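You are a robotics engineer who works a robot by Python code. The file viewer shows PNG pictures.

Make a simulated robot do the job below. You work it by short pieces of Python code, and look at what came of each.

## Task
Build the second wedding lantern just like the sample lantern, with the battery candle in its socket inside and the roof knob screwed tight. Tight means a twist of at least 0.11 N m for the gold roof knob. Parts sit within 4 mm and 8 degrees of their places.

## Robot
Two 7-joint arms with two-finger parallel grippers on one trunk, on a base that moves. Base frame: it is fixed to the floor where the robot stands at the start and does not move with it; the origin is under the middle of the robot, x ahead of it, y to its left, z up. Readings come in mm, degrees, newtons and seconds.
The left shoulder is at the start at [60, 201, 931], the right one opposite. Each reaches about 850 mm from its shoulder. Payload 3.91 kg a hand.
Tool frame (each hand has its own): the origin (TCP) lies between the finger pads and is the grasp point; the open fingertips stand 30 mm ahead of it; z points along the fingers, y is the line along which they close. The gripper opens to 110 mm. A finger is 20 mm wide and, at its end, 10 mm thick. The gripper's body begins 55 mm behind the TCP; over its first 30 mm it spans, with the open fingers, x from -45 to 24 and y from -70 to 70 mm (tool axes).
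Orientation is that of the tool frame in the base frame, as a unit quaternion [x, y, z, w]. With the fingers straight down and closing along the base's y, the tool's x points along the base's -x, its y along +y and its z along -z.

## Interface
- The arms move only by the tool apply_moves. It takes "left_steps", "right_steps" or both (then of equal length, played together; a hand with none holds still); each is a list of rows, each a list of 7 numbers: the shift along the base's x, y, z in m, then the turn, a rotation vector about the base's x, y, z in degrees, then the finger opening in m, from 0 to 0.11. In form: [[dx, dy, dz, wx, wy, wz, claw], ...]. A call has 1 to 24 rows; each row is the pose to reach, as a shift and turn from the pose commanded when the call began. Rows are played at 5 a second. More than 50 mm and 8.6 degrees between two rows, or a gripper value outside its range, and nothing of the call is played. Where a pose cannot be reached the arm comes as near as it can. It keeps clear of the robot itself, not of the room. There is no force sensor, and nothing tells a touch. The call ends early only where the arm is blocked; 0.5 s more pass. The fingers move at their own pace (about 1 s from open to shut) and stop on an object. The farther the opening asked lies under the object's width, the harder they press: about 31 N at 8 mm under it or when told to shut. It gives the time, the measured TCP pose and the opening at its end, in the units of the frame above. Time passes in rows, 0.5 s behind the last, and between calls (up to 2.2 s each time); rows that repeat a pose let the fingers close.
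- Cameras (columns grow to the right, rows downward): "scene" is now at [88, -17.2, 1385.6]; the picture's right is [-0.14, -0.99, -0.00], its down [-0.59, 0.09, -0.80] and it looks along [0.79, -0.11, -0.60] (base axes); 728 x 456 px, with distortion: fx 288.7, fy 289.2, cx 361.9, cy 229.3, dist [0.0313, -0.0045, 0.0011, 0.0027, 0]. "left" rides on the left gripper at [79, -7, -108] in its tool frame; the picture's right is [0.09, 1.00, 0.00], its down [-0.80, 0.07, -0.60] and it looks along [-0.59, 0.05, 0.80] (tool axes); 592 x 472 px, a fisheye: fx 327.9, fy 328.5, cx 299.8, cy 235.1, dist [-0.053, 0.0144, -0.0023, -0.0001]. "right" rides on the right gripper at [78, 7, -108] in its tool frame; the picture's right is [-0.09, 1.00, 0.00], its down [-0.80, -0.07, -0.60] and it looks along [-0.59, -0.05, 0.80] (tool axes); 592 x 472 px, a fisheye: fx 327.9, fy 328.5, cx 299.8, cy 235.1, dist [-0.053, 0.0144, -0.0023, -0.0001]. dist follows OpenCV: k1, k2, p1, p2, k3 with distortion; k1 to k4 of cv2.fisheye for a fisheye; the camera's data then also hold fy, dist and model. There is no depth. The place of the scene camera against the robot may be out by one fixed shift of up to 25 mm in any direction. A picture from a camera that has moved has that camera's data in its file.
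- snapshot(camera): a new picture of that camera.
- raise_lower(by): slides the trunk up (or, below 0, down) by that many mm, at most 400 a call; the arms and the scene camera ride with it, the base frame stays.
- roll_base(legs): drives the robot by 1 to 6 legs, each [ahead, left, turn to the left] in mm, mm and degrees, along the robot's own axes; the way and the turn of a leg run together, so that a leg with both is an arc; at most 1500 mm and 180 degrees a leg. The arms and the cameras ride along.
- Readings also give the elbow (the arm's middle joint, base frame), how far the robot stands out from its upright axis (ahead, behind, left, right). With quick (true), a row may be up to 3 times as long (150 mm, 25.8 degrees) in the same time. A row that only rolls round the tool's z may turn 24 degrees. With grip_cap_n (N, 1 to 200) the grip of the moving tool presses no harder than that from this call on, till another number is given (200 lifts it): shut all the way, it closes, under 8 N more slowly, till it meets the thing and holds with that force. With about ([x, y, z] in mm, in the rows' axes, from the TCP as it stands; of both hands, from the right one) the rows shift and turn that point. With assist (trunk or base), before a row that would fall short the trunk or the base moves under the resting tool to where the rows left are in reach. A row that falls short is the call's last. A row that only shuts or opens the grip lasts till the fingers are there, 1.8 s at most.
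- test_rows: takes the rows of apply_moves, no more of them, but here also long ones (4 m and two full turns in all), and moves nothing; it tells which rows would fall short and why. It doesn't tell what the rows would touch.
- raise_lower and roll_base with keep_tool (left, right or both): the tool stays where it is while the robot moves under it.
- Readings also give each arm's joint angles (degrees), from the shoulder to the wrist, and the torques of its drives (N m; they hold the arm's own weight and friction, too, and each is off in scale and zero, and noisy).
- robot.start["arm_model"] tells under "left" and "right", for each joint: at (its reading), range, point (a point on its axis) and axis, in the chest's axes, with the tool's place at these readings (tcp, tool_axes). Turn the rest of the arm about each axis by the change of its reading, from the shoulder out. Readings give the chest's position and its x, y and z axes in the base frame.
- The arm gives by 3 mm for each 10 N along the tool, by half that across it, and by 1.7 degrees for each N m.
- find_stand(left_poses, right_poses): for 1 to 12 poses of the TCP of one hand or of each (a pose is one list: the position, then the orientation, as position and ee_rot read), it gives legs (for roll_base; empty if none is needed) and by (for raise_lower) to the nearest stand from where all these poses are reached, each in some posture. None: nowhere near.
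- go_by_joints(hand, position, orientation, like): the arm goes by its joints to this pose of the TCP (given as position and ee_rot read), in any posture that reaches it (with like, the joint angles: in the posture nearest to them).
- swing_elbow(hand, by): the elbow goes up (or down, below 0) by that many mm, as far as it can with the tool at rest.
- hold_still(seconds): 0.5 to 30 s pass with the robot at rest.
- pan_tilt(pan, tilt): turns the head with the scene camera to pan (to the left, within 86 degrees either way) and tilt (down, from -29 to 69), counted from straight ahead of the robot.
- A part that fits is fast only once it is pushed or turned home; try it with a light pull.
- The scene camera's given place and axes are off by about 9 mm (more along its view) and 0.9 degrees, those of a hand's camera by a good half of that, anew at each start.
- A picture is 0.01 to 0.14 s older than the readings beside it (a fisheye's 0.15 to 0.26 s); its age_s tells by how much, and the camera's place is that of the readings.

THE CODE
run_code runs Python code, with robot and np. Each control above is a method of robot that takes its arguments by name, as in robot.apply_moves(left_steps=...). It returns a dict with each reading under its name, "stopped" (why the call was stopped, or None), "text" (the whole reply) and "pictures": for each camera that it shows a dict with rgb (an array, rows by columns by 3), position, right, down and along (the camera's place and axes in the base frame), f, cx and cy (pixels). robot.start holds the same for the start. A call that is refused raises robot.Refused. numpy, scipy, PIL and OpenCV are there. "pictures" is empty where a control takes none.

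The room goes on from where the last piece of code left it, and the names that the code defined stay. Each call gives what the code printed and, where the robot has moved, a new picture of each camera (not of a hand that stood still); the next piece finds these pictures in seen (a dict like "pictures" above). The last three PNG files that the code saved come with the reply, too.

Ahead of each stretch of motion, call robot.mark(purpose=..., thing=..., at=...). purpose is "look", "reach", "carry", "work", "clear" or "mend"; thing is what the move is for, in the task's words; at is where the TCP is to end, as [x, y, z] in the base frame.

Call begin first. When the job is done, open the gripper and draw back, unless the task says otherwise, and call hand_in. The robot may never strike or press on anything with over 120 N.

Request:
begin()

```text
The code runs in /workdir/runs/start0.
time_s: 0.0
left_position: [474.9, 253.2, 948.2]
left_ee_rot: [0.001, 1.0, 0.0, -0.001]
left_finger_gap: 110.1
left_joint angles: [-7.0, 20.1, -4.4, 86.8, -19.2, 75.0, 8.2]
left_joint torques: [-3.91, -10.81, 2.64, -5.47, 0.02, -0.03, 0.04]
left_elbow: [176.8, 297.3, 1232.7]
right_position: [343.4, -464.1, 1025.8]
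right_ee_rot: [0.0, 1.0, 0.0, -0.001]
right_finger_gap: 110.0
right_joint angles: [29.1, 0.9, 2.1, 82.9, -17.8, 86.9, -27.5]
right_joint torques: [-2.6, -7.34, 1.69, -5.27, 0.03, 0.13, -0.08]
right_elbow: [62.7, -318.8, 1249.5]
trunk travel left (down, up): [-375.0, 215.0]
robot x, y, heading: [1.2, -1.0, 0.1]
stands out: [520.0, 287.0, 360.0, 534.0]
chest position: [1.1, -0.6, 931.1]
chest axes: [[1.0, 0.0, -0.0014], [0.0, 1.0, 0.0004], [0.0014, -0.0004, 1.0]]
head pan, tilt: [-8.1, 36.8]
at 0 s; pictures: scene, right, left
```

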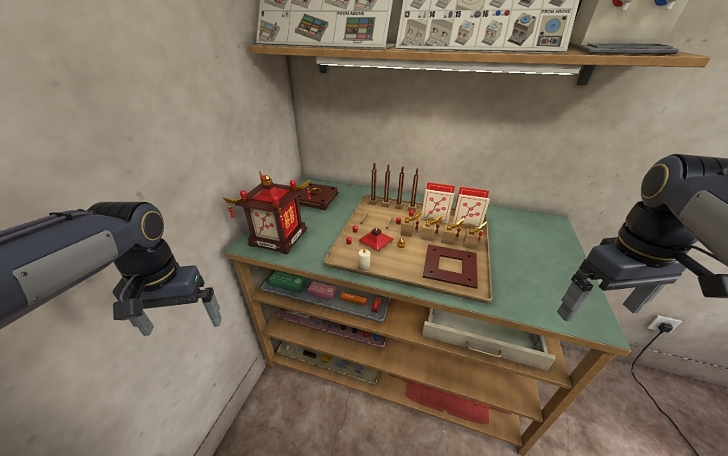

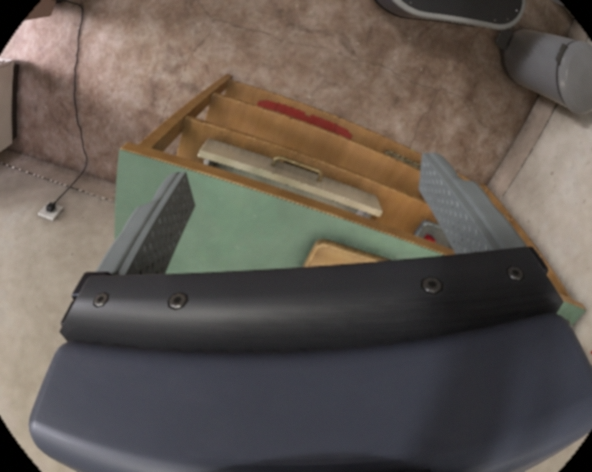

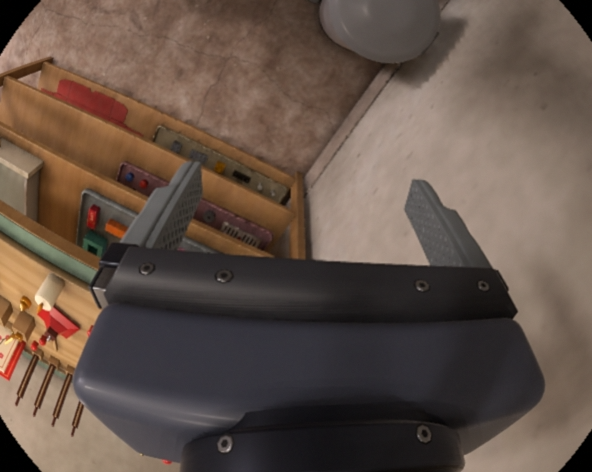

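```python
from PIL import Image
import cv2
print(robot.start.keys())
for k,v in robot.start.items():
    if k!='pictures': print(k,v)
p=robot.start['pictures']['scene']
print({k:v for k,v in p.items() if k!='rgb'})
def crop(p,box,s,name):
    im=Image.fromarray(p['rgb'] if isinstance(p,dict) else p).crop(box)
    im=im.resize((im.width*s,im.height*s),Image.LANCZOS); im.save(name)
crop(p,(210,150,510,310),5,'a.png')
crop(p,(240,0,600,70),4,'b.png')
```

```text
dict_keys(['stopped', 'text', 'time_s', 'left_position', 'left_ee_rot', 'left_finger_gap', 'left_joint angles', 'left_joint torques', 'left_elbow', 'right_position', 'right_ee_rot', 'right_finger_gap', 'right_joint angles', 'right_joint torques', 'right_elbow', 'trunk travel left (down, up)', 'robot x, y, heading', 'stands out', 'chest position', 'chest axes', 'head pan, tilt', 'pictures', 'arm_model'])
stopped None
text time_s: 0.0
left_position: [474.9, 253.2, 948.2]
left_ee_rot: [0.001, 1.0, 0.0, -0.001]
left_finger_gap: 110.1
left_joint angles: [-7.0, 20.1, -4.4, 86.8, -19.2, 75.0, 8.2]
left_joint torques: [-3.91, -10.81, 2.64, -5.47, 0.02, -0.03, 0.04]
left_elbow: [176.8, 297.3, 1232.7]
right_position: [343.4, -464.1, 1025.8]
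right_ee_rot: [0.0, 1.0, 0.0, -0.001]
right_finger_gap: 110.0
right_joint angles: [29.1, 0.9, 2.1, 82.9, -17.8, 86.9, -27.5]
right_joint torques: [-2.6, -7.34, 1.69, -5.27, 0.03, 0.13, -0.08]
right_elbow: [62.7, -318.8, 1249.5]
trunk travel left (down, up): [-375.0, 215.0]
robot x, y, heading: [1.2, -1.0, 0.1]
stands out: [520.0, 287.0, 360.0, 534.0]
chest position: [1.1, -0.6, 931.1]
chest axes: [[1.0, 0.0, -0.0014], [0.0, 1.0, 0.0004], [0.0014, -0.0004, 1.0]]
head pan, tilt: [-8.1, 36.8]
time_s 0.0
left_position [474.9, 253.2, 948.2]
left_ee_rot [0.001, 1.0, 0.0, -0.001]
left_finger_gap 110.1
left_joint angles [-7.0, 20.1, -4.4, 86.8, -19.2, 75.0, 8.2]
left_joint torques [-3.91, -10.81, 2.64, -5.47, 0.02, -0.03, 0.04]
left_elbow [176.8, 297.3, 1232.7]
right_position [343.4, -464.1, 1025.8]
right_ee_rot [0.0, 1.0, 0.0, -0.001]
right_finger_gap 110.0
right_joint angles [29.1, 0.9, 2.1, 82.9, -17.8, 86.9, -27.5]
right_joint torques [-2.6, -7.34, 1.69, -5.27, 0.03, 0.13, -0.08]
right_elbow [62.7, -318.8, 1249.5]
trunk travel left (down, up) [-375.0, 215.0]
robot x, y, heading [1.2, -1.0, 0.1]
stands out [520.0, 287.0, 360.0, 534.0]
chest position [1.1, -0.6, 931.1]
chest axes [[1.0, 0.0, -0.0014], [0.0, 1.0, 0.0004], [0.0014, -0.0004, 1.0]]
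head pan, tilt [-8.1, 36.8]
arm_model {'left': {'at': [-6.98, 20.09, -4.4, 86.83, -19.2, 74.98, 8.16], 'range': [[-129.0, 129.0], [-84.0, 118.0], [-147.0, 147.0], [2.0, 152.0], [-164.0, 164.0], [-115.0, 115.0], [-172.0, 172.0]], 'point': [[58.9, 146.5, -150.9], [58.7, 201.8, 0.2], [93.1, 230.5, 91.2], [173.5, 297.5, 303.4], [269.0, 283.8, 277.7], [471.9, 254.7, 223.1], [472.0, 254.7, 153.1]], 'axis': [[-0.0013, 0.3433, 0.9393], [0.1221, 0.9323, -0.3405], [-0.3396, -0.2831, -0.8969], [0.0502, 0.9468, -0.3179], [-0.9566, 0.1371, 0.2573], [0.1418, 0.9899, -0.0001], [-0.0018, 0.0003, 1.0]], 'slides': [False, False, False, False, False, False, False], 'tcp': [472.3, 254.6, 18.1], 'tool_axes': [[-1.0, 0.0, -0.0018], [0.0, 1.0, -0.0003], [0.0018, -0.0003, -1.0]]}, 'right': {'at': [29.12, 0.91, 2.1, 82.87, -17.84, 86.94, -27.52], 'range': [[-129.0, 129.0], [-84.0, 118.0], [-147.0, 147.0], [2.0, 152.0], [-164.0, 164.0], [-115.0, 115.0], [-172.0, 172.0]], 'point': [[58.9, -145.9, -150.8], [58.7, -201.1, 0.4], [59.9, -236.5, 95.4], [62.9, -319.3, 317.0], [151.3, -365.3, 311.9], [339.2, -463.2, 300.9], [339.4, -463.3, 230.9]], 'axis': [[0.0013, 0.3425, -0.9395], [0.4862, 0.8208, 0.3], [0.0125, -0.3497, 0.9368], [0.4538, 0.8368, 0.3064], [0.8857, -0.4614, -0.0516], [0.462, 0.8869, 0.0005], [0.0018, -0.0004, -1.0]], 'slides': [False, False, False, False, False, False, False], 'tcp': [339.6, -463.3, 95.9], 'tool_axes': [[-1.0, 0.0, -0.0018], [0.0, 1.0, -0.0004], [0.0018, -0.0004, -1.0]]}}
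{'position': array([  88. ,  -17.2, 1385.6]), 'right': array([-1.418e-01, -9.899e-01, -2.000e-04]), 'down': array([-0.5945,  0.0853, -0.7995]), 'along': array([ 0.7915, -0.1132, -0.6006]), 'f': 288.7, 'cx': 361.9, 'cy': 229.3, 'fy': 289.2, 'dist': array([ 0.0313, -0.0045,  0.0011,  0.0027,  0.    ]), 'model': 'radial', 'age_s': 0.032}
at 0 s; pictures: a.png, b.png
```

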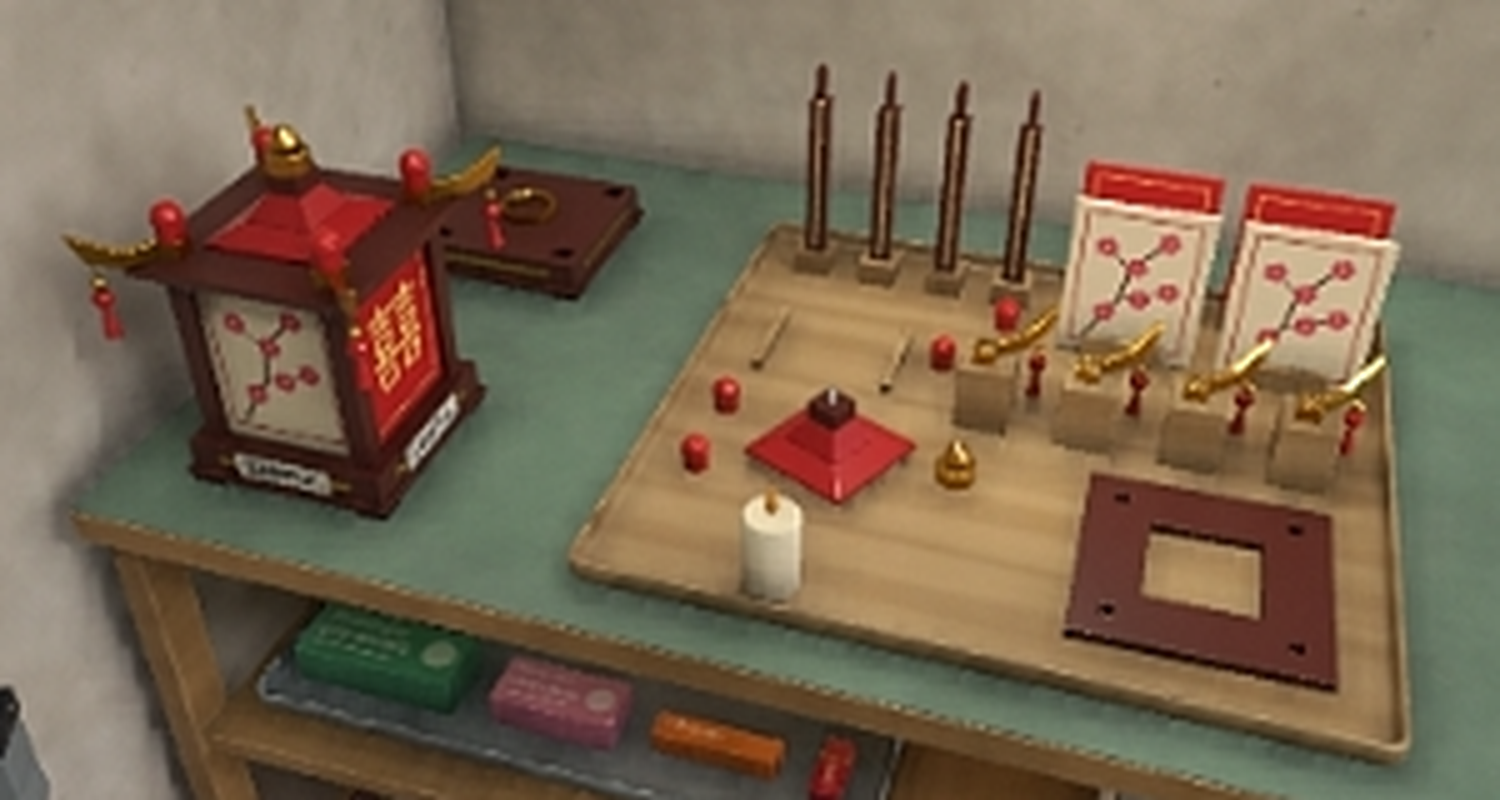

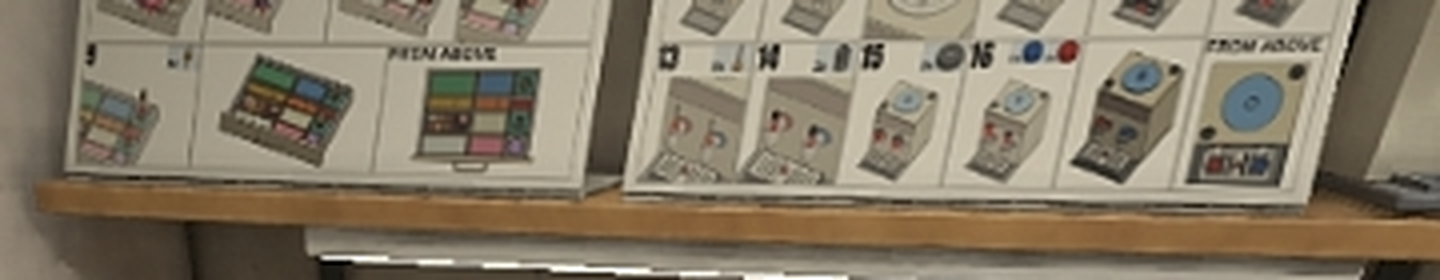

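```python
from scipy.spatial.transform import Rotation as Rot
from scipy.optimize import least_squares
import pickle, os
np.set_printoptions(precision=1,suppress=True,linewidth=150)
def Kof(p): return np.array([[p['f'],0,p['cx']],[0,p.get('fy',p['f']),p['cy']],[0,0,1.]])
def Rc(p):
    R=np.array([p['right'],p['down'],p['along']],float).T
    u,s,vt=np.linalg.svd(R); return u@vt
def ray(p,uv):
    uv=np.array(uv,float).reshape(-1,1,2)
    if p['model']=='radial':
        n=cv2.undistortPointsIter(uv,Kof(p),np.array(p['dist'],float),None,None,(cv2.TERM_CRITERIA_COUNT|cv2.TERM_CRITERIA_EPS,50,1e-9)).reshape(-1,2)
    else:
        n=cv2.fisheye.undistortPoints(uv,Kof(p),np.array(p['dist'],float)).reshape(-1,2)
    d=np.c_[n,np.ones(len(n))]@Rc(p).T
    d/=np.linalg.norm(d,axis=1)[:,None]
    return d[0] if len(d)==1 else d
def proj(p,X):
    X=np.array(X,float); one=X.ndim==1
    c=(X.reshape(-1,3)-p['position'])@Rc(p)
    if p['model']=='radial':
        uv=cv2.projectPoints(c.reshape(-1,1,3),np.zeros(3),np.zeros(3),Kof(p),np.array(p['dist'],float))[0].reshape(-1,2)
    else:
        r=np.hypot(c[:,0],c[:,1])+1e-12; th=np.arctan2(r,c[:,2]); k=p['dist']
        td=th*(1+k[0]*th**2+k[1]*th**4+k[2]*th**6+k[3]*th**8)
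        uv=np.c_[p['f']*td*c[:,0]/r+p['cx'],p['fy']*td*c[:,1]/r+p['cy']]
    return uv[0] if one else uv
def onz(p,uv,z):
    d=ray(p,uv); o=np.array(p['position'],float)
    if d.ndim==1: return o+d*(z-o[2])/d[2]
    return o+d*((z-o[2])/d[:,2])[:,None]
def tri(obs):
    A=np.zeros((3,3));b=np.zeros(3)
    for p,uv in obs:
        d=ray(p,uv);M=np.eye(3)-np.outer(d,d);A+=M;b+=M@p['position']
    X=np.linalg.solve(A,b)
    return X,[np.round(proj(p,X)-uv,1) for p,uv in obs]
from PIL import ImageDraw
def crop(p,box,s,name,marks=None,grid=True,gamma=1.0):
    a=p['rgb'] if isinstance(p,dict) else p
    if gamma!=1: a=(255*(a/255.)**gamma).astype(np.uint8)
    im=Image.fromarray(a).crop(box)
    im=im.resize((int(im.width*s),int(im.height*s)),Image.BICUBIC)
    d=ImageDraw.Draw(im)
    if grid:
        st=10 if s>=5 else 20 if s>=3 else 50
        for x in range((box[0]//st+1)*st,box[2],st):
            X=(x-box[0]+.5)*s; d.line([(X,0),(X,8)],fill=(0,255,255)); d.text((X+2,8),str(x),fill=(0,255,255))
        for y in range((box[1]//st+1)*st,box[3],st):
            Y=(y-box[1]+.5)*s; d.line([(0,Y),(8,Y)],fill=(0,255,255)); d.text((10,Y-5),str(y),fill=(0,255,255))
    if marks is not None:
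        for m in np.array(marks).reshape(-1,2):
            X=(m[0]-box[0]+.5)*s;Y=(m[1]-box[1]+.5)*s
            d.ellipse([X-2,Y-2,X+2,Y+2],fill=(0,255,0))
    im.save(name)
S0=robot.start['pictures']
crop(S0['left'],(0,250,130,450),6,'a.png')
crop(S0['right'],(100,60,480,290),4,'b.png')
print({k:v for k,v in S0['left'].items() if k!='rgb'})
print('candle top',tri([(S0['scene'],(364,252)),(S0['left'],(43,300))]))
print('table corner R',tri([(S0['scene'],(630,349)),(S0['right'],(120,147))]))
print('tray corner R',tri([(S0['scene'],(491,299)),(S0['right'],(317,241))]))
```

```text
{'position': array([ 397.5,  246.5, 1054.3]), 'right': array([-0.1,  1. ,  0. ]), 'down': array([0.8, 0.1, 0.6]), 'along': array([ 0.6,  0.1, -0.8]), 'f': 327.9, 'cx': 299.8, 'cy': 235.1, 'fy': 328.5, 'dist': array([-0.1,  0. , -0. , -0. ]), 'model': 'fisheye', 'age_s': 0.231}
candle top (array([ 725.1, -114.4,  818.5]), [array([-0.1, -0.3]), array([-0. , -0.5])])
table corner R (array([ 400.3, -752.3,  690.9]), [array([5.3, 3.3]), array([3.9, 4.7])])
tray corner R (array([ 576.3, -458. ,  728.1]), [array([-0. , -0.1]), array([-0. , -0.2])])
at 0 s; pictures: a.png, b.png
```

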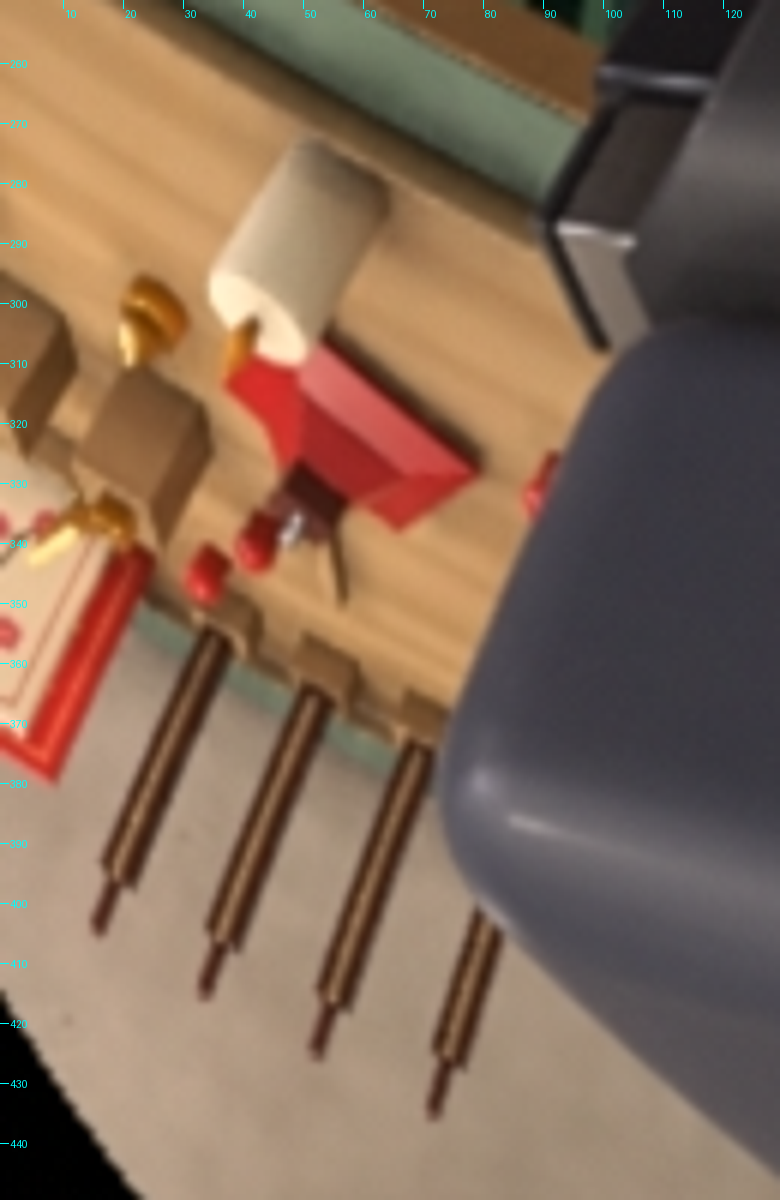

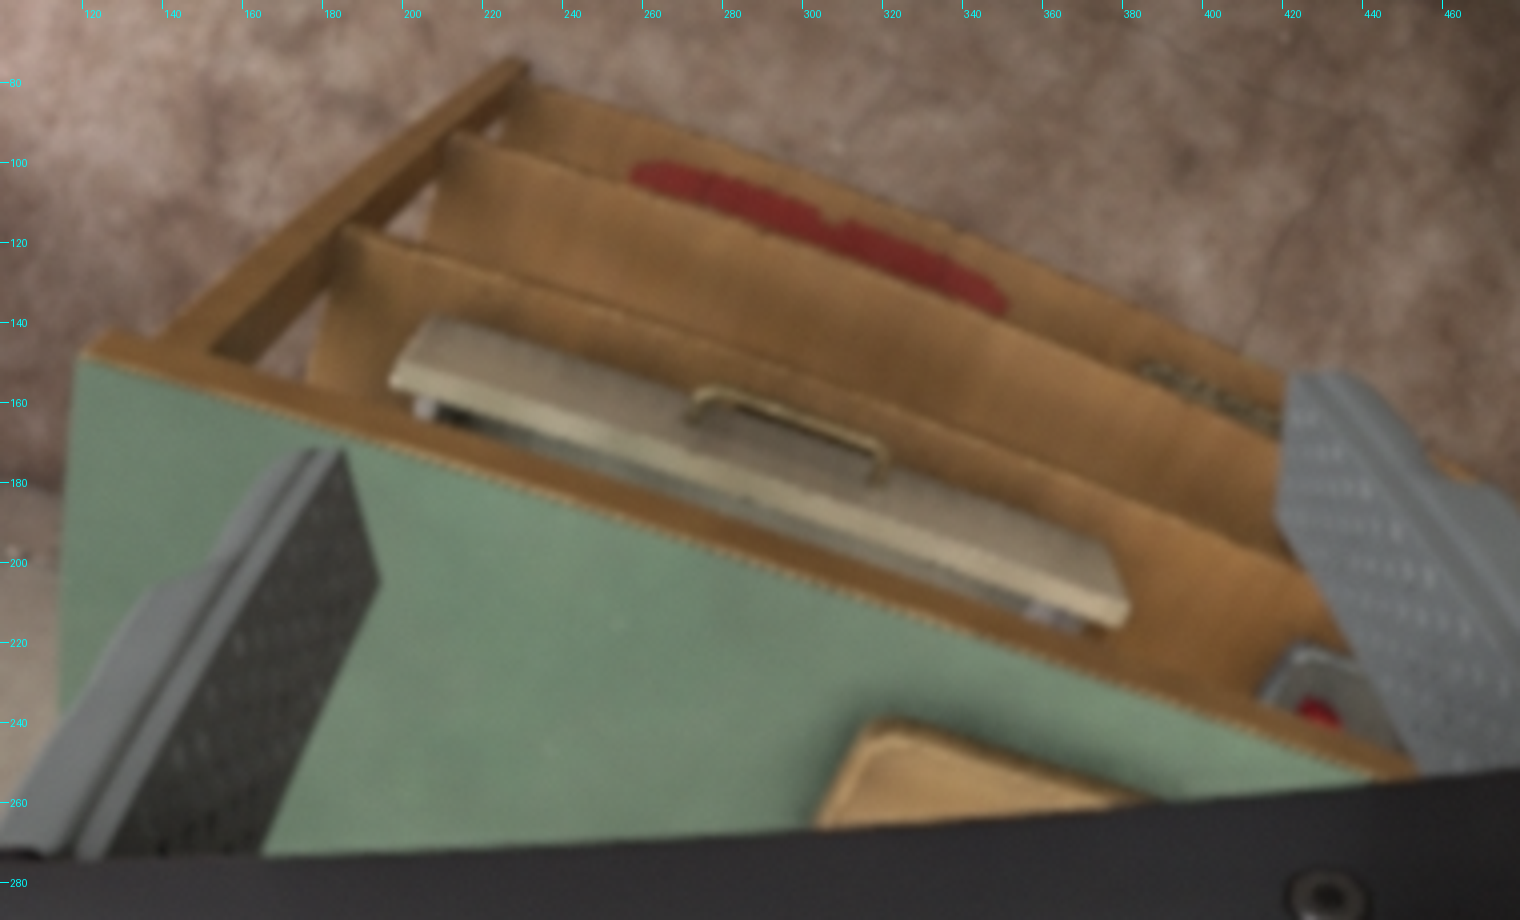

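```python
sc=S0['scene']
for a,b in [((374.2,163),(71.5,435.5)),((388,164.3),(52,425.5)),((402.3,166),(33.5,415.5)),((416.8,168),(15.5,404.5))]:
    print('post tip',tri([(sc,a),(S0['left'],b)]))
print('knob top',tri([(sc,(401,237.5)),(S0['left'],(21,310))]))
print('roof stud',tri([(sc,(376,228)),(S0['left'],(46.5,340))]))
print('roof corner',tri([(sc,(359,239.5)),(S0['left'],(79,327.5))]))
for z in (730,750):
    print(z)
    for n,uv in dict(tFL=(224,252),tFR=(630,349),tBL=(304,178),tBR=(567,215),trayFL=(323,262),trayFR=(491,300),trayBL=(365,195),sampFL=(248,245),sampFR=(286,253),sampBR=(307,229),baseFR=(325,209),baseBR=(338,193)).items():
        print(n,onz(sc,uv,z))
# floor corner
print('wall corner',onz(sc,(268,364),0),'wall L floor',onz(sc,(200,455),0),'wall back floor',onz(sc,(727,384),0),onz(sc,(610,360),0))
```

```text
post tip (array([1076.2, -203.9,  939.1]), [array([-0.2, -0.3]), array([-0.2, -0.5])])
post tip (array([1056.6, -252.1,  938.9]), [array([-0.1, -0.1]), array([-0.1, -0.2])])
post tip (array([1036.3, -300.4,  938.7]), [array([-0.1, -0.3]), array([-0.2, -0.5])])
post tip (array([1012.7, -347.5,  938.6]), [array([-0.2, -0.3]), array([-0.1, -0.5])])
knob top (array([ 807.3, -249.3,  795.1]), [array([-0.2, -0.7]), array([-0.1, -1.2])])
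roof stud (array([ 831.2, -168.8,  826.3]), [array([-0.4, -1. ]), array([-0.3, -2. ])])
roof corner (array([ 838.3, -113.9,  777.6]), [array([-0.2, -0.7]), array([-0.2, -1.4])])
730
tFL [891.9 343.5 730. ]
tFR [ 391.6 -706.2  730. ]
tBL [1410.3   83.1  730. ]
tBR [ 930.9 -959.5  730. ]
trayFL [793.4  11.1 730. ]
trayFR [ 571.3 -454.9  730. ]
trayBL [1203.3 -190.8  730. ]
sampFL [918.4 269.3 730. ]
sampFR [856.  134.3 730. ]
sampBR [983.4  64.8 730. ]
baseFR [1113.2   -8.3  730. ]
baseBR [1238.6  -72.2  730. ]
750
tFL [867.4 332.5 750. ]
tFR [ 382.3 -685.1  750. ]
tBL [1370.    80.1  750. ]
tBR [ 905.2 -930.8  750. ]
trayFL [771.9  10.2 750. ]
trayFR [ 556.5 -441.5  750. ]
trayBL [1169.3 -185.5  750. ]
sampFL [893.  260.5 750. ]
sampFR [832.6 129.7 750. ]
sampBR [956.1  62.3 750. ]
baseFR [1081.9   -8.6  750. ]
baseBR [1203.5  -70.5  750. ]
wall corner [892.7 334.6   0. ] wall L floor [565.  551.8   0. ] wall back floor [  526.1 -1750.1     0. ] [  689.9 -1328.2     0. ]
at 0 s; pictures: none, as the robot has not moved
```

```python
crop(S0['right'],(340,0,592,150),5,'a.png',gamma=0.7)
crop(S0['left'],(260,0,500,150),5,'b.png',gamma=0.7)
TH=np.radians(-25.5)
def uv(X):
    X=np.array(X,float); c,s=np.cos(TH),np.sin(TH)
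    Y=X.copy(); Y[...,0]=c*X[...,0]+s*X[...,1]; Y[...,1]=-s*X[...,0]+c*X[...,1]; return Y
for q in [(380,3),(400,14),(450,22),(500,27),(521,15)]:
    print(q,[onz(S0['right'],q,z) for z in (0,150,300)])
for q in [(322,15),(340,45),(385,62),(425,52),(440,15)]:
    print(q,[onz(S0['left'],q,z) for z in (0,300)],uv(onz(S0['left'],q,300)))
for q in [(308,182),(385,72),(445,3)]:
    print('wall',uv(onz(S0['left'],q,0)))
```

```text
(380, 3) [array([ 169.7, -182.2,    0. ]), array([ 182.3, -218.6,  150. ]), array([ 195. , -254.9,  300. ])]
(400, 14) [array([ 207.3, -113.9,    0. ]), array([ 215. , -159.3,  150. ]), array([ 222.7, -204.7,  300. ])]
(450, 22) [array([218.4,  76.5,   0. ]), array([224.6,   5.9, 150. ]), array([230.8, -64.7, 300. ])]
(500, 27) [array([201.7, 299.7,   0. ]), array([210.1, 199.6, 150. ]), array([218.5,  99.4, 300. ])]
(521, 15) [array([127. , 408.2,   0. ]), array([145.3, 293.8, 150. ]), array([163.6, 179.3, 300. ])]
(322, 15) [array([338.7, 310.6,   0. ]), array([355.5, 292.3, 300. ])] [195.  416.9 300. ]
(340, 45) [array([432.9, 376.3,   0. ]), array([422.8, 339.3, 300. ])] [235.6 488.3 300. ]
(385, 62) [array([465.9, 527.1,   0. ]), array([446.5, 447.3, 300. ])] [210.4 595.9 300. ]
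(425, 52) [array([400.8, 657.3,   0. ]), array([399.9, 540.4, 300. ])] [128.2 659.9 300. ]
(440, 15) [array([254.4, 690.1,   0. ]), array([295.1, 563.9, 300. ])] [ 23.6 636.  300. ]
wall [703.  695.2   0. ]
wall [222.3 695.7   0. ]
wall [-117.6  721.8    0. ]
at 0 s; pictures: a.png, b.png
```

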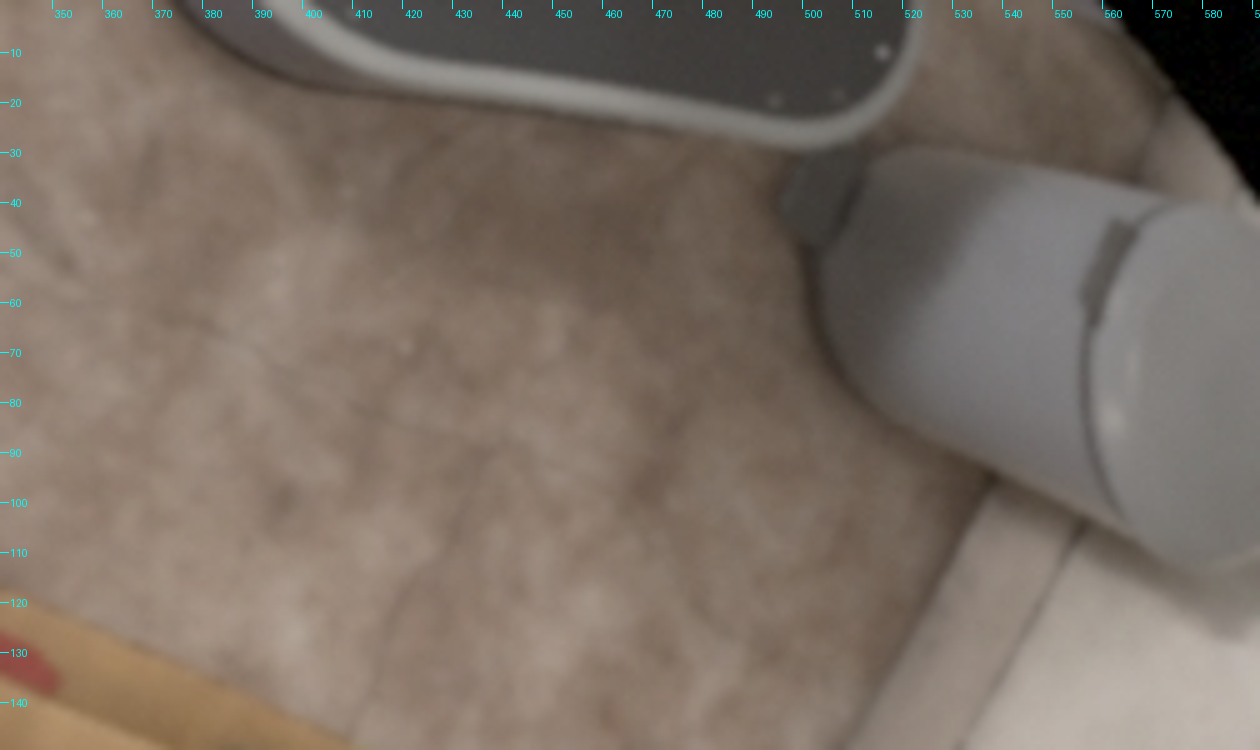

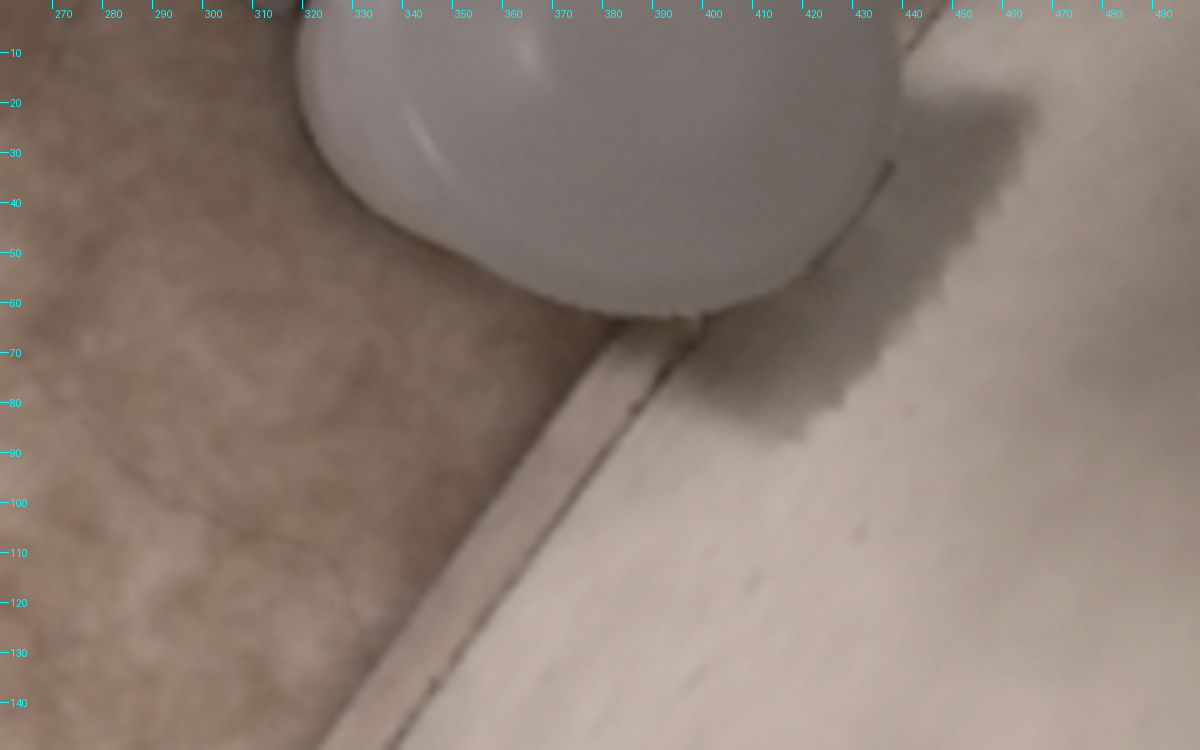

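```python
R0=S0['right'];L0=S0['left']
for q in [(495,40),(503,50),(500,30),(503,65),(515,83),(520,29)]:
    print('pedal/bin foot',q,uv(onz(R0,q,20)))
X,e=tri([(R0,(583,76)),(L0,(388,10))]);print('lid',uv(X),e)
for q in [(557,75),(562,100),(580,115),(565,45)]:
    print('lid rim',[uv(onz(R0,q,z)) for z in (350,420)])
def onu(p,q,ax,val):
    d=uv(ray(p,q));o=uv(p['position']);return o+d*(val-o[ax])/d[ax]
print('shelf L front',onu(sc,(250,50),1,705),'shelf back L',onu(sc,(289,56),1,705))
for u in (950,1000,1050):
    print(u,[onu(sc,q,0,u) for q in [(250,53),(480,60),(705,67),(320,64),(580,73)]])
print('bracket',[onu(sc,q,0,1210) for q in [(323,72),(582,85)]])
print('table leg FL foot',uv(onz(sc,(268,366),0)),'FR foot',uv(onz(R0,(229,75),0)))
AM=robot.start['arm_model']
def fk(hand,q):
    m=AM[hand];T=np.eye(4);pts=[]
    for i in range(7):
        a=np.array(m['axis'][i]);a=a/np.linalg.norm(a);P=np.array(m['point'][i])
        pts.append(T[:3,:3]@P+T[:3,3])
        R=Rot.from_rotvec(a*np.radians(q[i]-m['at'][i])).as_matrix()
        A=np.eye(4);A[:3,:3]=R;A[:3,3]=P-R@P;T=T@A
    return T[:3,:3]@np.array(m['tcp'])+T[:3,3],T[:3,:3]@np.array(m['tool_axes']).T,np.array(pts)
for q4 in (2,10,20,25,30,40,60):
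    q=list(AM['left']['at']);q[3]=q4
    _,_,pts=fk('left',q);print(q4,np.linalg.norm(pts[5]-pts[1]))
```

```text
pedal/bin foot (495, 40) [121.9 349.1  20. ]
pedal/bin foot (503, 50) [135.7 399.8  20. ]
pedal/bin foot (500, 30) [ 71. 351.  20.]
pedal/bin foot (503, 65) [189.8 428.8  20. ]
pedal/bin foot (515, 83) [220.1 518.5  20. ]
pedal/bin foot (520, 29) [  5.3 431.6  20. ]
lid [ 98.  519.  351.7] [array([-0.9,  2.8]), array([ 1.6, -4.1])]
lid rim [array([163. , 409.6, 350. ]), array([187.4, 346.4, 420. ])]
lid rim [array([216. , 476.1, 350. ]), array([235.7, 406.9, 420. ])]
lid rim [array([203.6, 588.9, 350. ]), array([224.4, 509.6, 420. ])]
lid rim [array([ 56.9, 390.7, 350. ]), array([ 90.8, 329.2, 420. ])]
shelf L front [1041.3  705.  1280.5] shelf back L [1288.1  705.  1238.9]
950 [array([ 950. ,  641.8, 1283. ]), array([ 950. ,   -7.2, 1286.6]), array([ 950. , -435.5, 1282. ]), array([ 950. ,  417.4, 1264.2]), array([ 950. , -225. , 1265.6])]
1000 [array([1000. ,  677.7, 1277.1]), array([1000. ,   -8.9, 1280.8]), array([1000., -462., 1276.]), array([1000. ,  440.3, 1257.2]), array([1000. , -239.3, 1258.6])]
1050 [array([1050. ,  713.6, 1271.1]), array([1050. ,  -10.6, 1275.1]), array([1050. , -488.5, 1270. ]), array([1050. ,  463.2, 1250.2]), array([1050. , -253.6, 1251.7])]
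bracket [array([1210. ,  526.6, 1202.2]), array([1210. , -317.3, 1198.3])]
table leg FL foot [653.  680.9   0. ] FR foot [ 663.5 -474.7    0. ]
2 649.9008706280504
10 647.5263498665
20 640.1320126745861
25 634.6060574402084
30 627.8742334310409
40 610.8468025824495
60 563.0400535040765
at 0 s; pictures: none, as the robot has not moved
```

```python
LOG=[]
def rd(r): return {k:v for k,v in r.items() if k not in('pictures','text','arm_model')}
ST=rd(robot.start)
def snap(cam,tag=''):
    r=robot.snapshot(camera=cam);p=r['pictures'][cam];p['tag']=tag;p['cam']=cam;p['rd']={**ST,**rd(r)};LOG.append(p);return p
for c in ('scene','left','right'):
    p=dict(S0[c]);p['tag']='start';p['cam']=c;p['rd']=dict(ST);LOG.append(p)
robot.mark(purpose='reach',thing='lantern parts on the bench',at=[475,253,1118])
r=robot.raise_lower(by=170);print(r['text']);ST=rd(r)
r=robot.snapshot(camera='scene');print(r.keys());print(r['text'])
for c in ('scene','left','right'): snap(c,'raised')
```

```text
time_s: 2.6
left_position: [474.6, 253.5, 1117.0]
left_ee_rot: [0.001, 1.0, 0.001, -0.001]
left_finger_gap: 110.1
left_joint angles: [-7.0, 20.2, -4.4, 86.8, -19.2, 75.0, 8.2]
left_joint torques: [-4.06, -10.85, 3.06, -5.64, 0.03, 0.11, 0.02]
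left_elbow: [176.0, 296.4, 1404.4]
right_position: [342.1, -464.6, 1193.9]
right_ee_rot: [0.0, 1.0, 0.001, -0.001]
right_finger_gap: 110.0
right_joint angles: [27.2, 1.0, 0.0, 82.8, -17.8, 86.9, -27.6]
right_joint torques: [-2.65, -7.62, 1.8, -5.58, -0.03, 0.19, -0.11]
right_elbow: [65.9, -321.4, 1416.7]
trunk travel left (down, up): [-545.0, 45.0]
robot x, y, heading: [1.2, -1.0, 0.1]
stands out: [521.0, 287.0, 360.0, 535.0]
chest position: [1.6, -0.4, 1100.8]
chest axes: [[1.0, 0.0, -0.0015], [0.0, 1.0, 0.0004], [0.0015, -0.0004, 1.0]]
head pan, tilt: [-8.1, 36.8]
dict_keys(['stopped', 'text', 'taken', 'pictures'])
taken
at 3 s; pictures: scene, right, left
```

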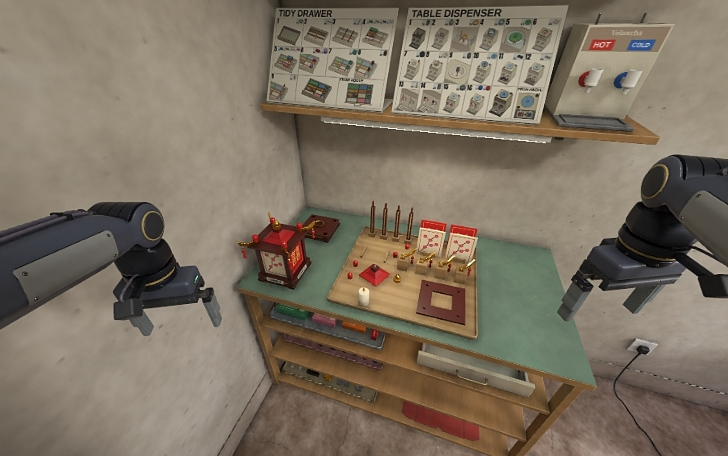

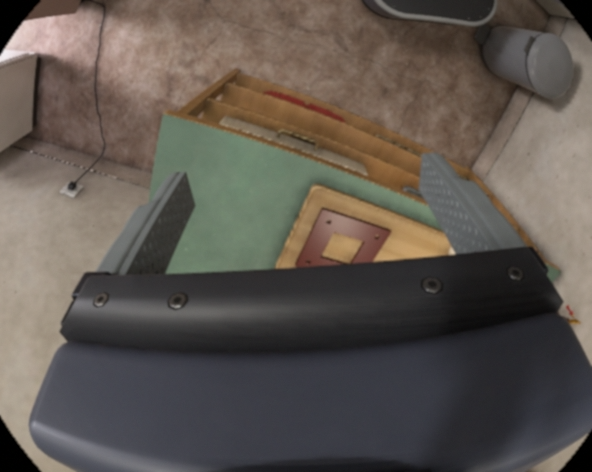

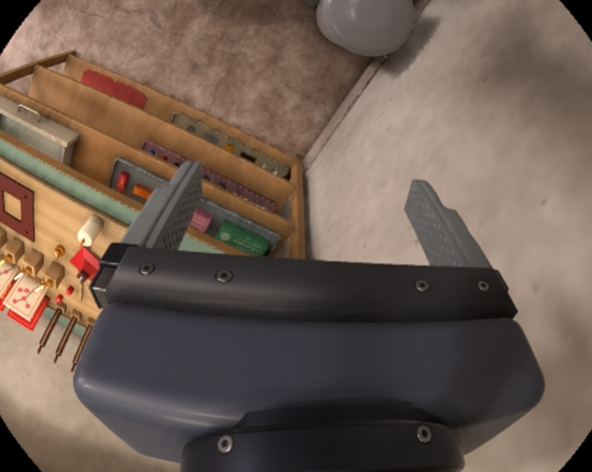

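```python
s1=LOG[3];print(s1['position'],s1['along'])
for n,a,b in [('shelf FL top',(250,46),(261,104)),('shelf FR top',(708,57),(660,137)),('lamp L',(317,61),(321,120)),('lamp R',(580,70),(551,140)),('tBL',(304,178),(306,206)),('tFL',(224,252),(237,288)),('tFR',(630,349),(596,385)),('tBR',(567,215),(548,248)),('ring',(315.2,190.6),(320,224)),('knob',(266.5,175),(272,217))]:
    X,e=tri([(sc,a),(s1,b)]);print(n,uv(X),e)
crop(s1,(225,190,355,300),10,'a.png',gamma=0.8)
crop(sc,(215,160,345,270),10,'b.png',gamma=0.8)
crop(s1,(320,190,490,345),8,'c.png',gamma=0.9)
```

```text
[  88.4  -17.3 1555.6] [ 0.8 -0.1 -0.6]
shelf FL top [1012.3  682.5 1294.3] [array([-0.3,  0. ]), array([ 0.3, -0. ])]
shelf FR top [1006.9 -462.8 1293.6] [array([1.7, 0. ]), array([-1.4, -0.2])]
lamp L [ 997.7  449.7 1264.8] [array([-0.4, -0. ]), array([ 0.4, -0. ])]
lamp R [1008.  -238.9 1263.8] [array([-0.1, -0. ]), array([0., 0.])]
tBL [1288.9  717.2  699.5] [array([-0.9,  0. ]), array([ 0.9, -0. ])]
tFL [626.9 659.8 764. ] [array([-0.3,  0.1]), array([ 0.2, -0.1])]
tFR [ 642.4 -457.   746.6] [array([0.5, 0.3]), array([-0.4, -0.3])]
tBR [1215.8 -446.3  751.9] [array([-0.9, -0.3]), array([0.8, 0.3])]
ring [1028.5  515.6  799.3] [array([ 0.6, -0.1]), array([-0.6,  0.1])]
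knob [838.7 602.1 945.2] [array([-2. ,  0.1]), array([ 1.8, -0.2])]
at 3 s; pictures: a.png, b.png, c.png
```

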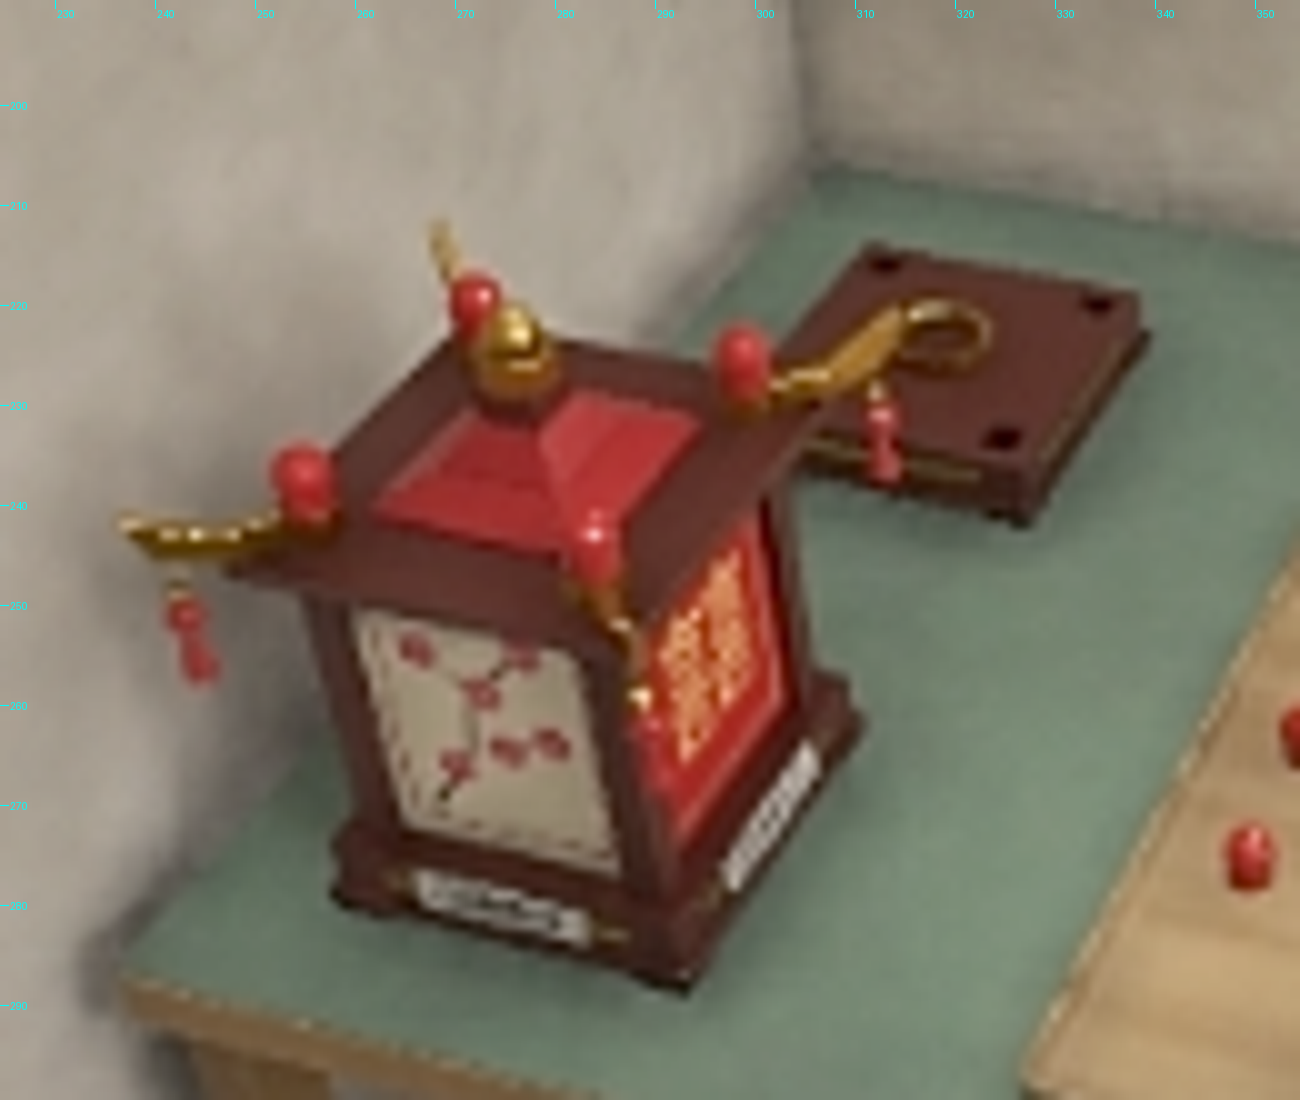

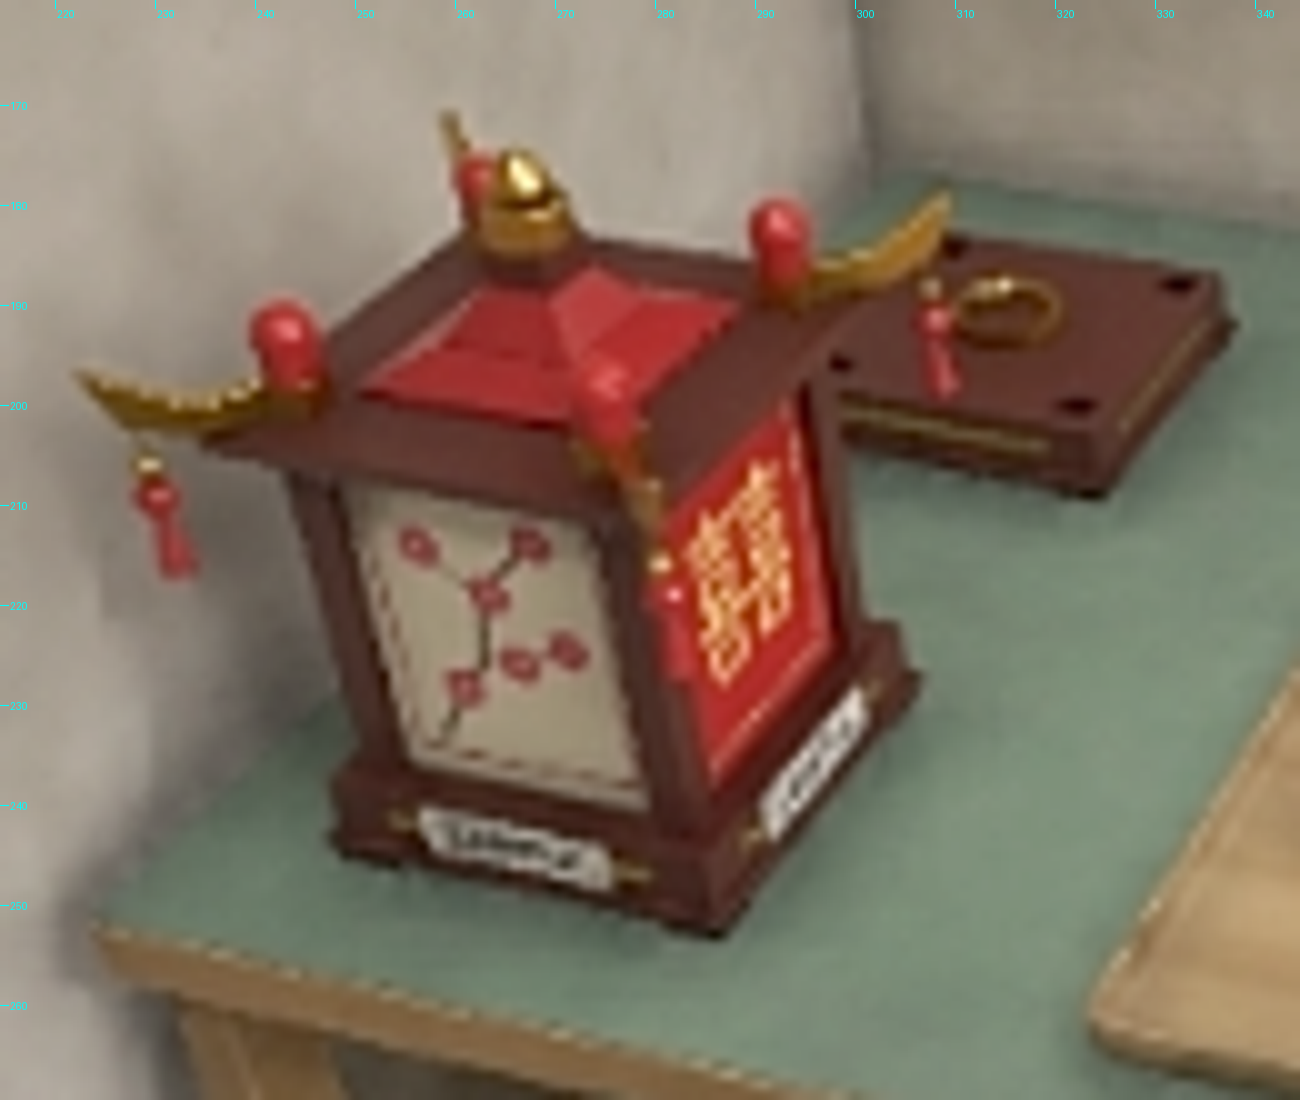

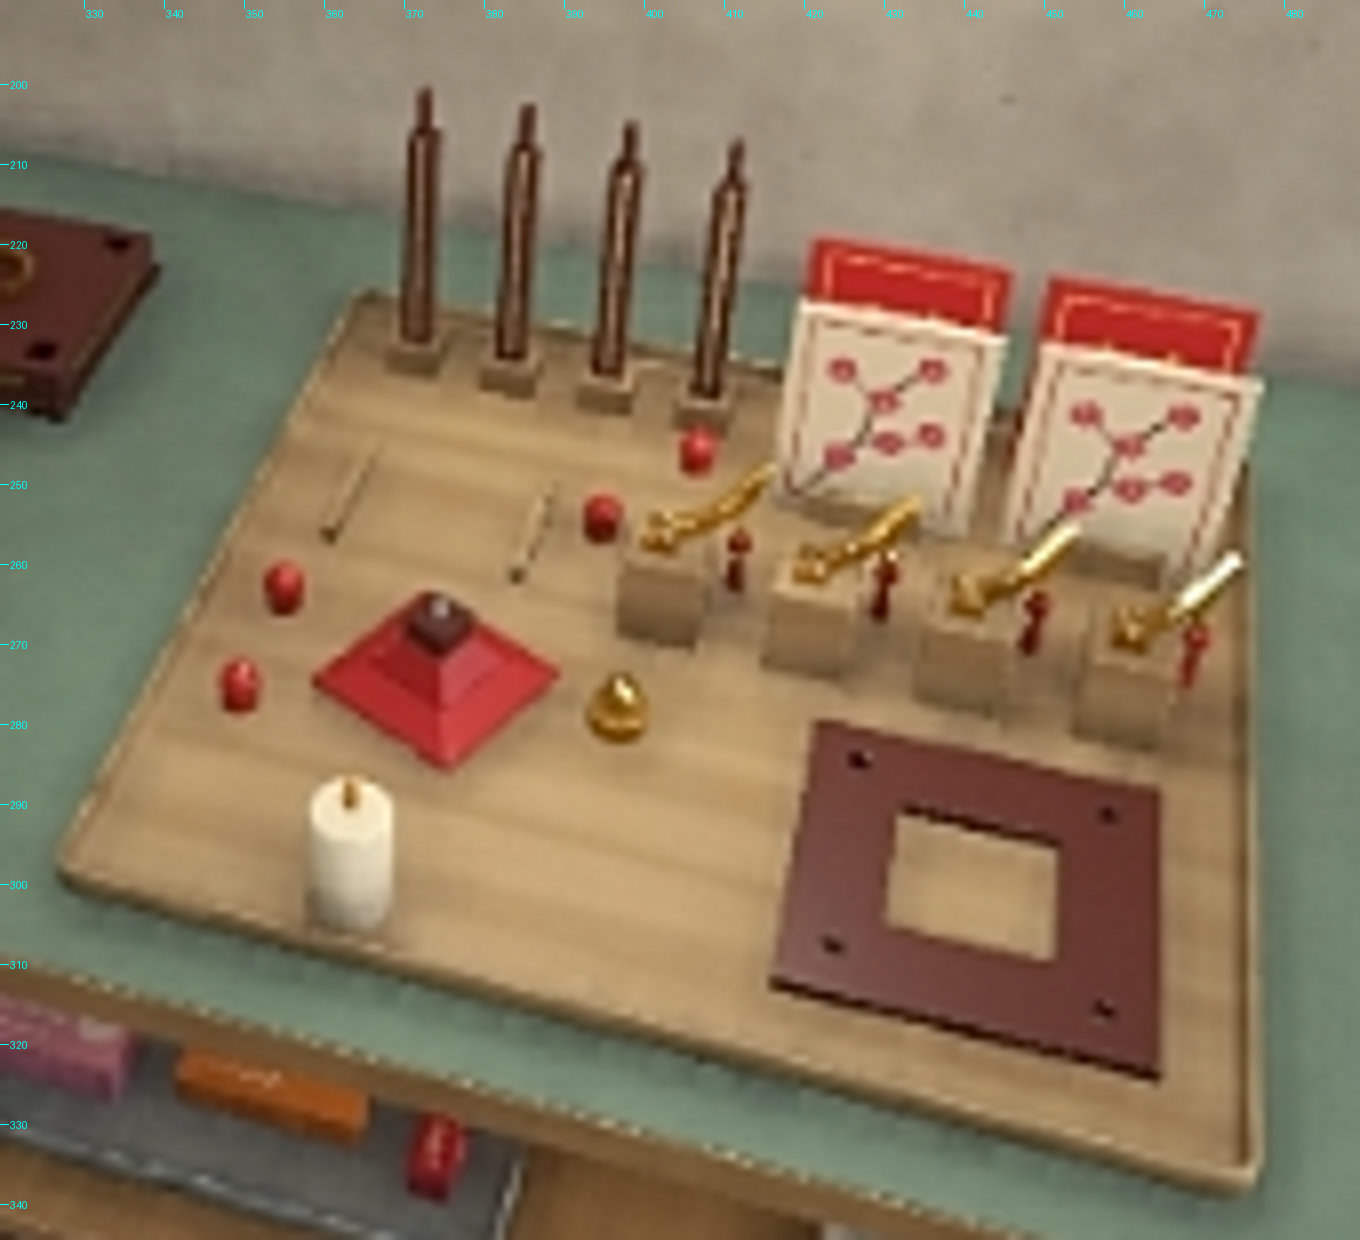

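```python
l1=LOG[4];r1=LOG[5]
crop(r1,(340,0,592,120),6,'a.png',gamma=0.6)
crop(l1,(0,0,440,240),3.4,'b.png',gamma=0.7)
crop(L0,(0,0,440,260),3.4,'c.png',gamma=0.7)
```

```text
at 3 s; pictures: a.png, b.png, c.png
```

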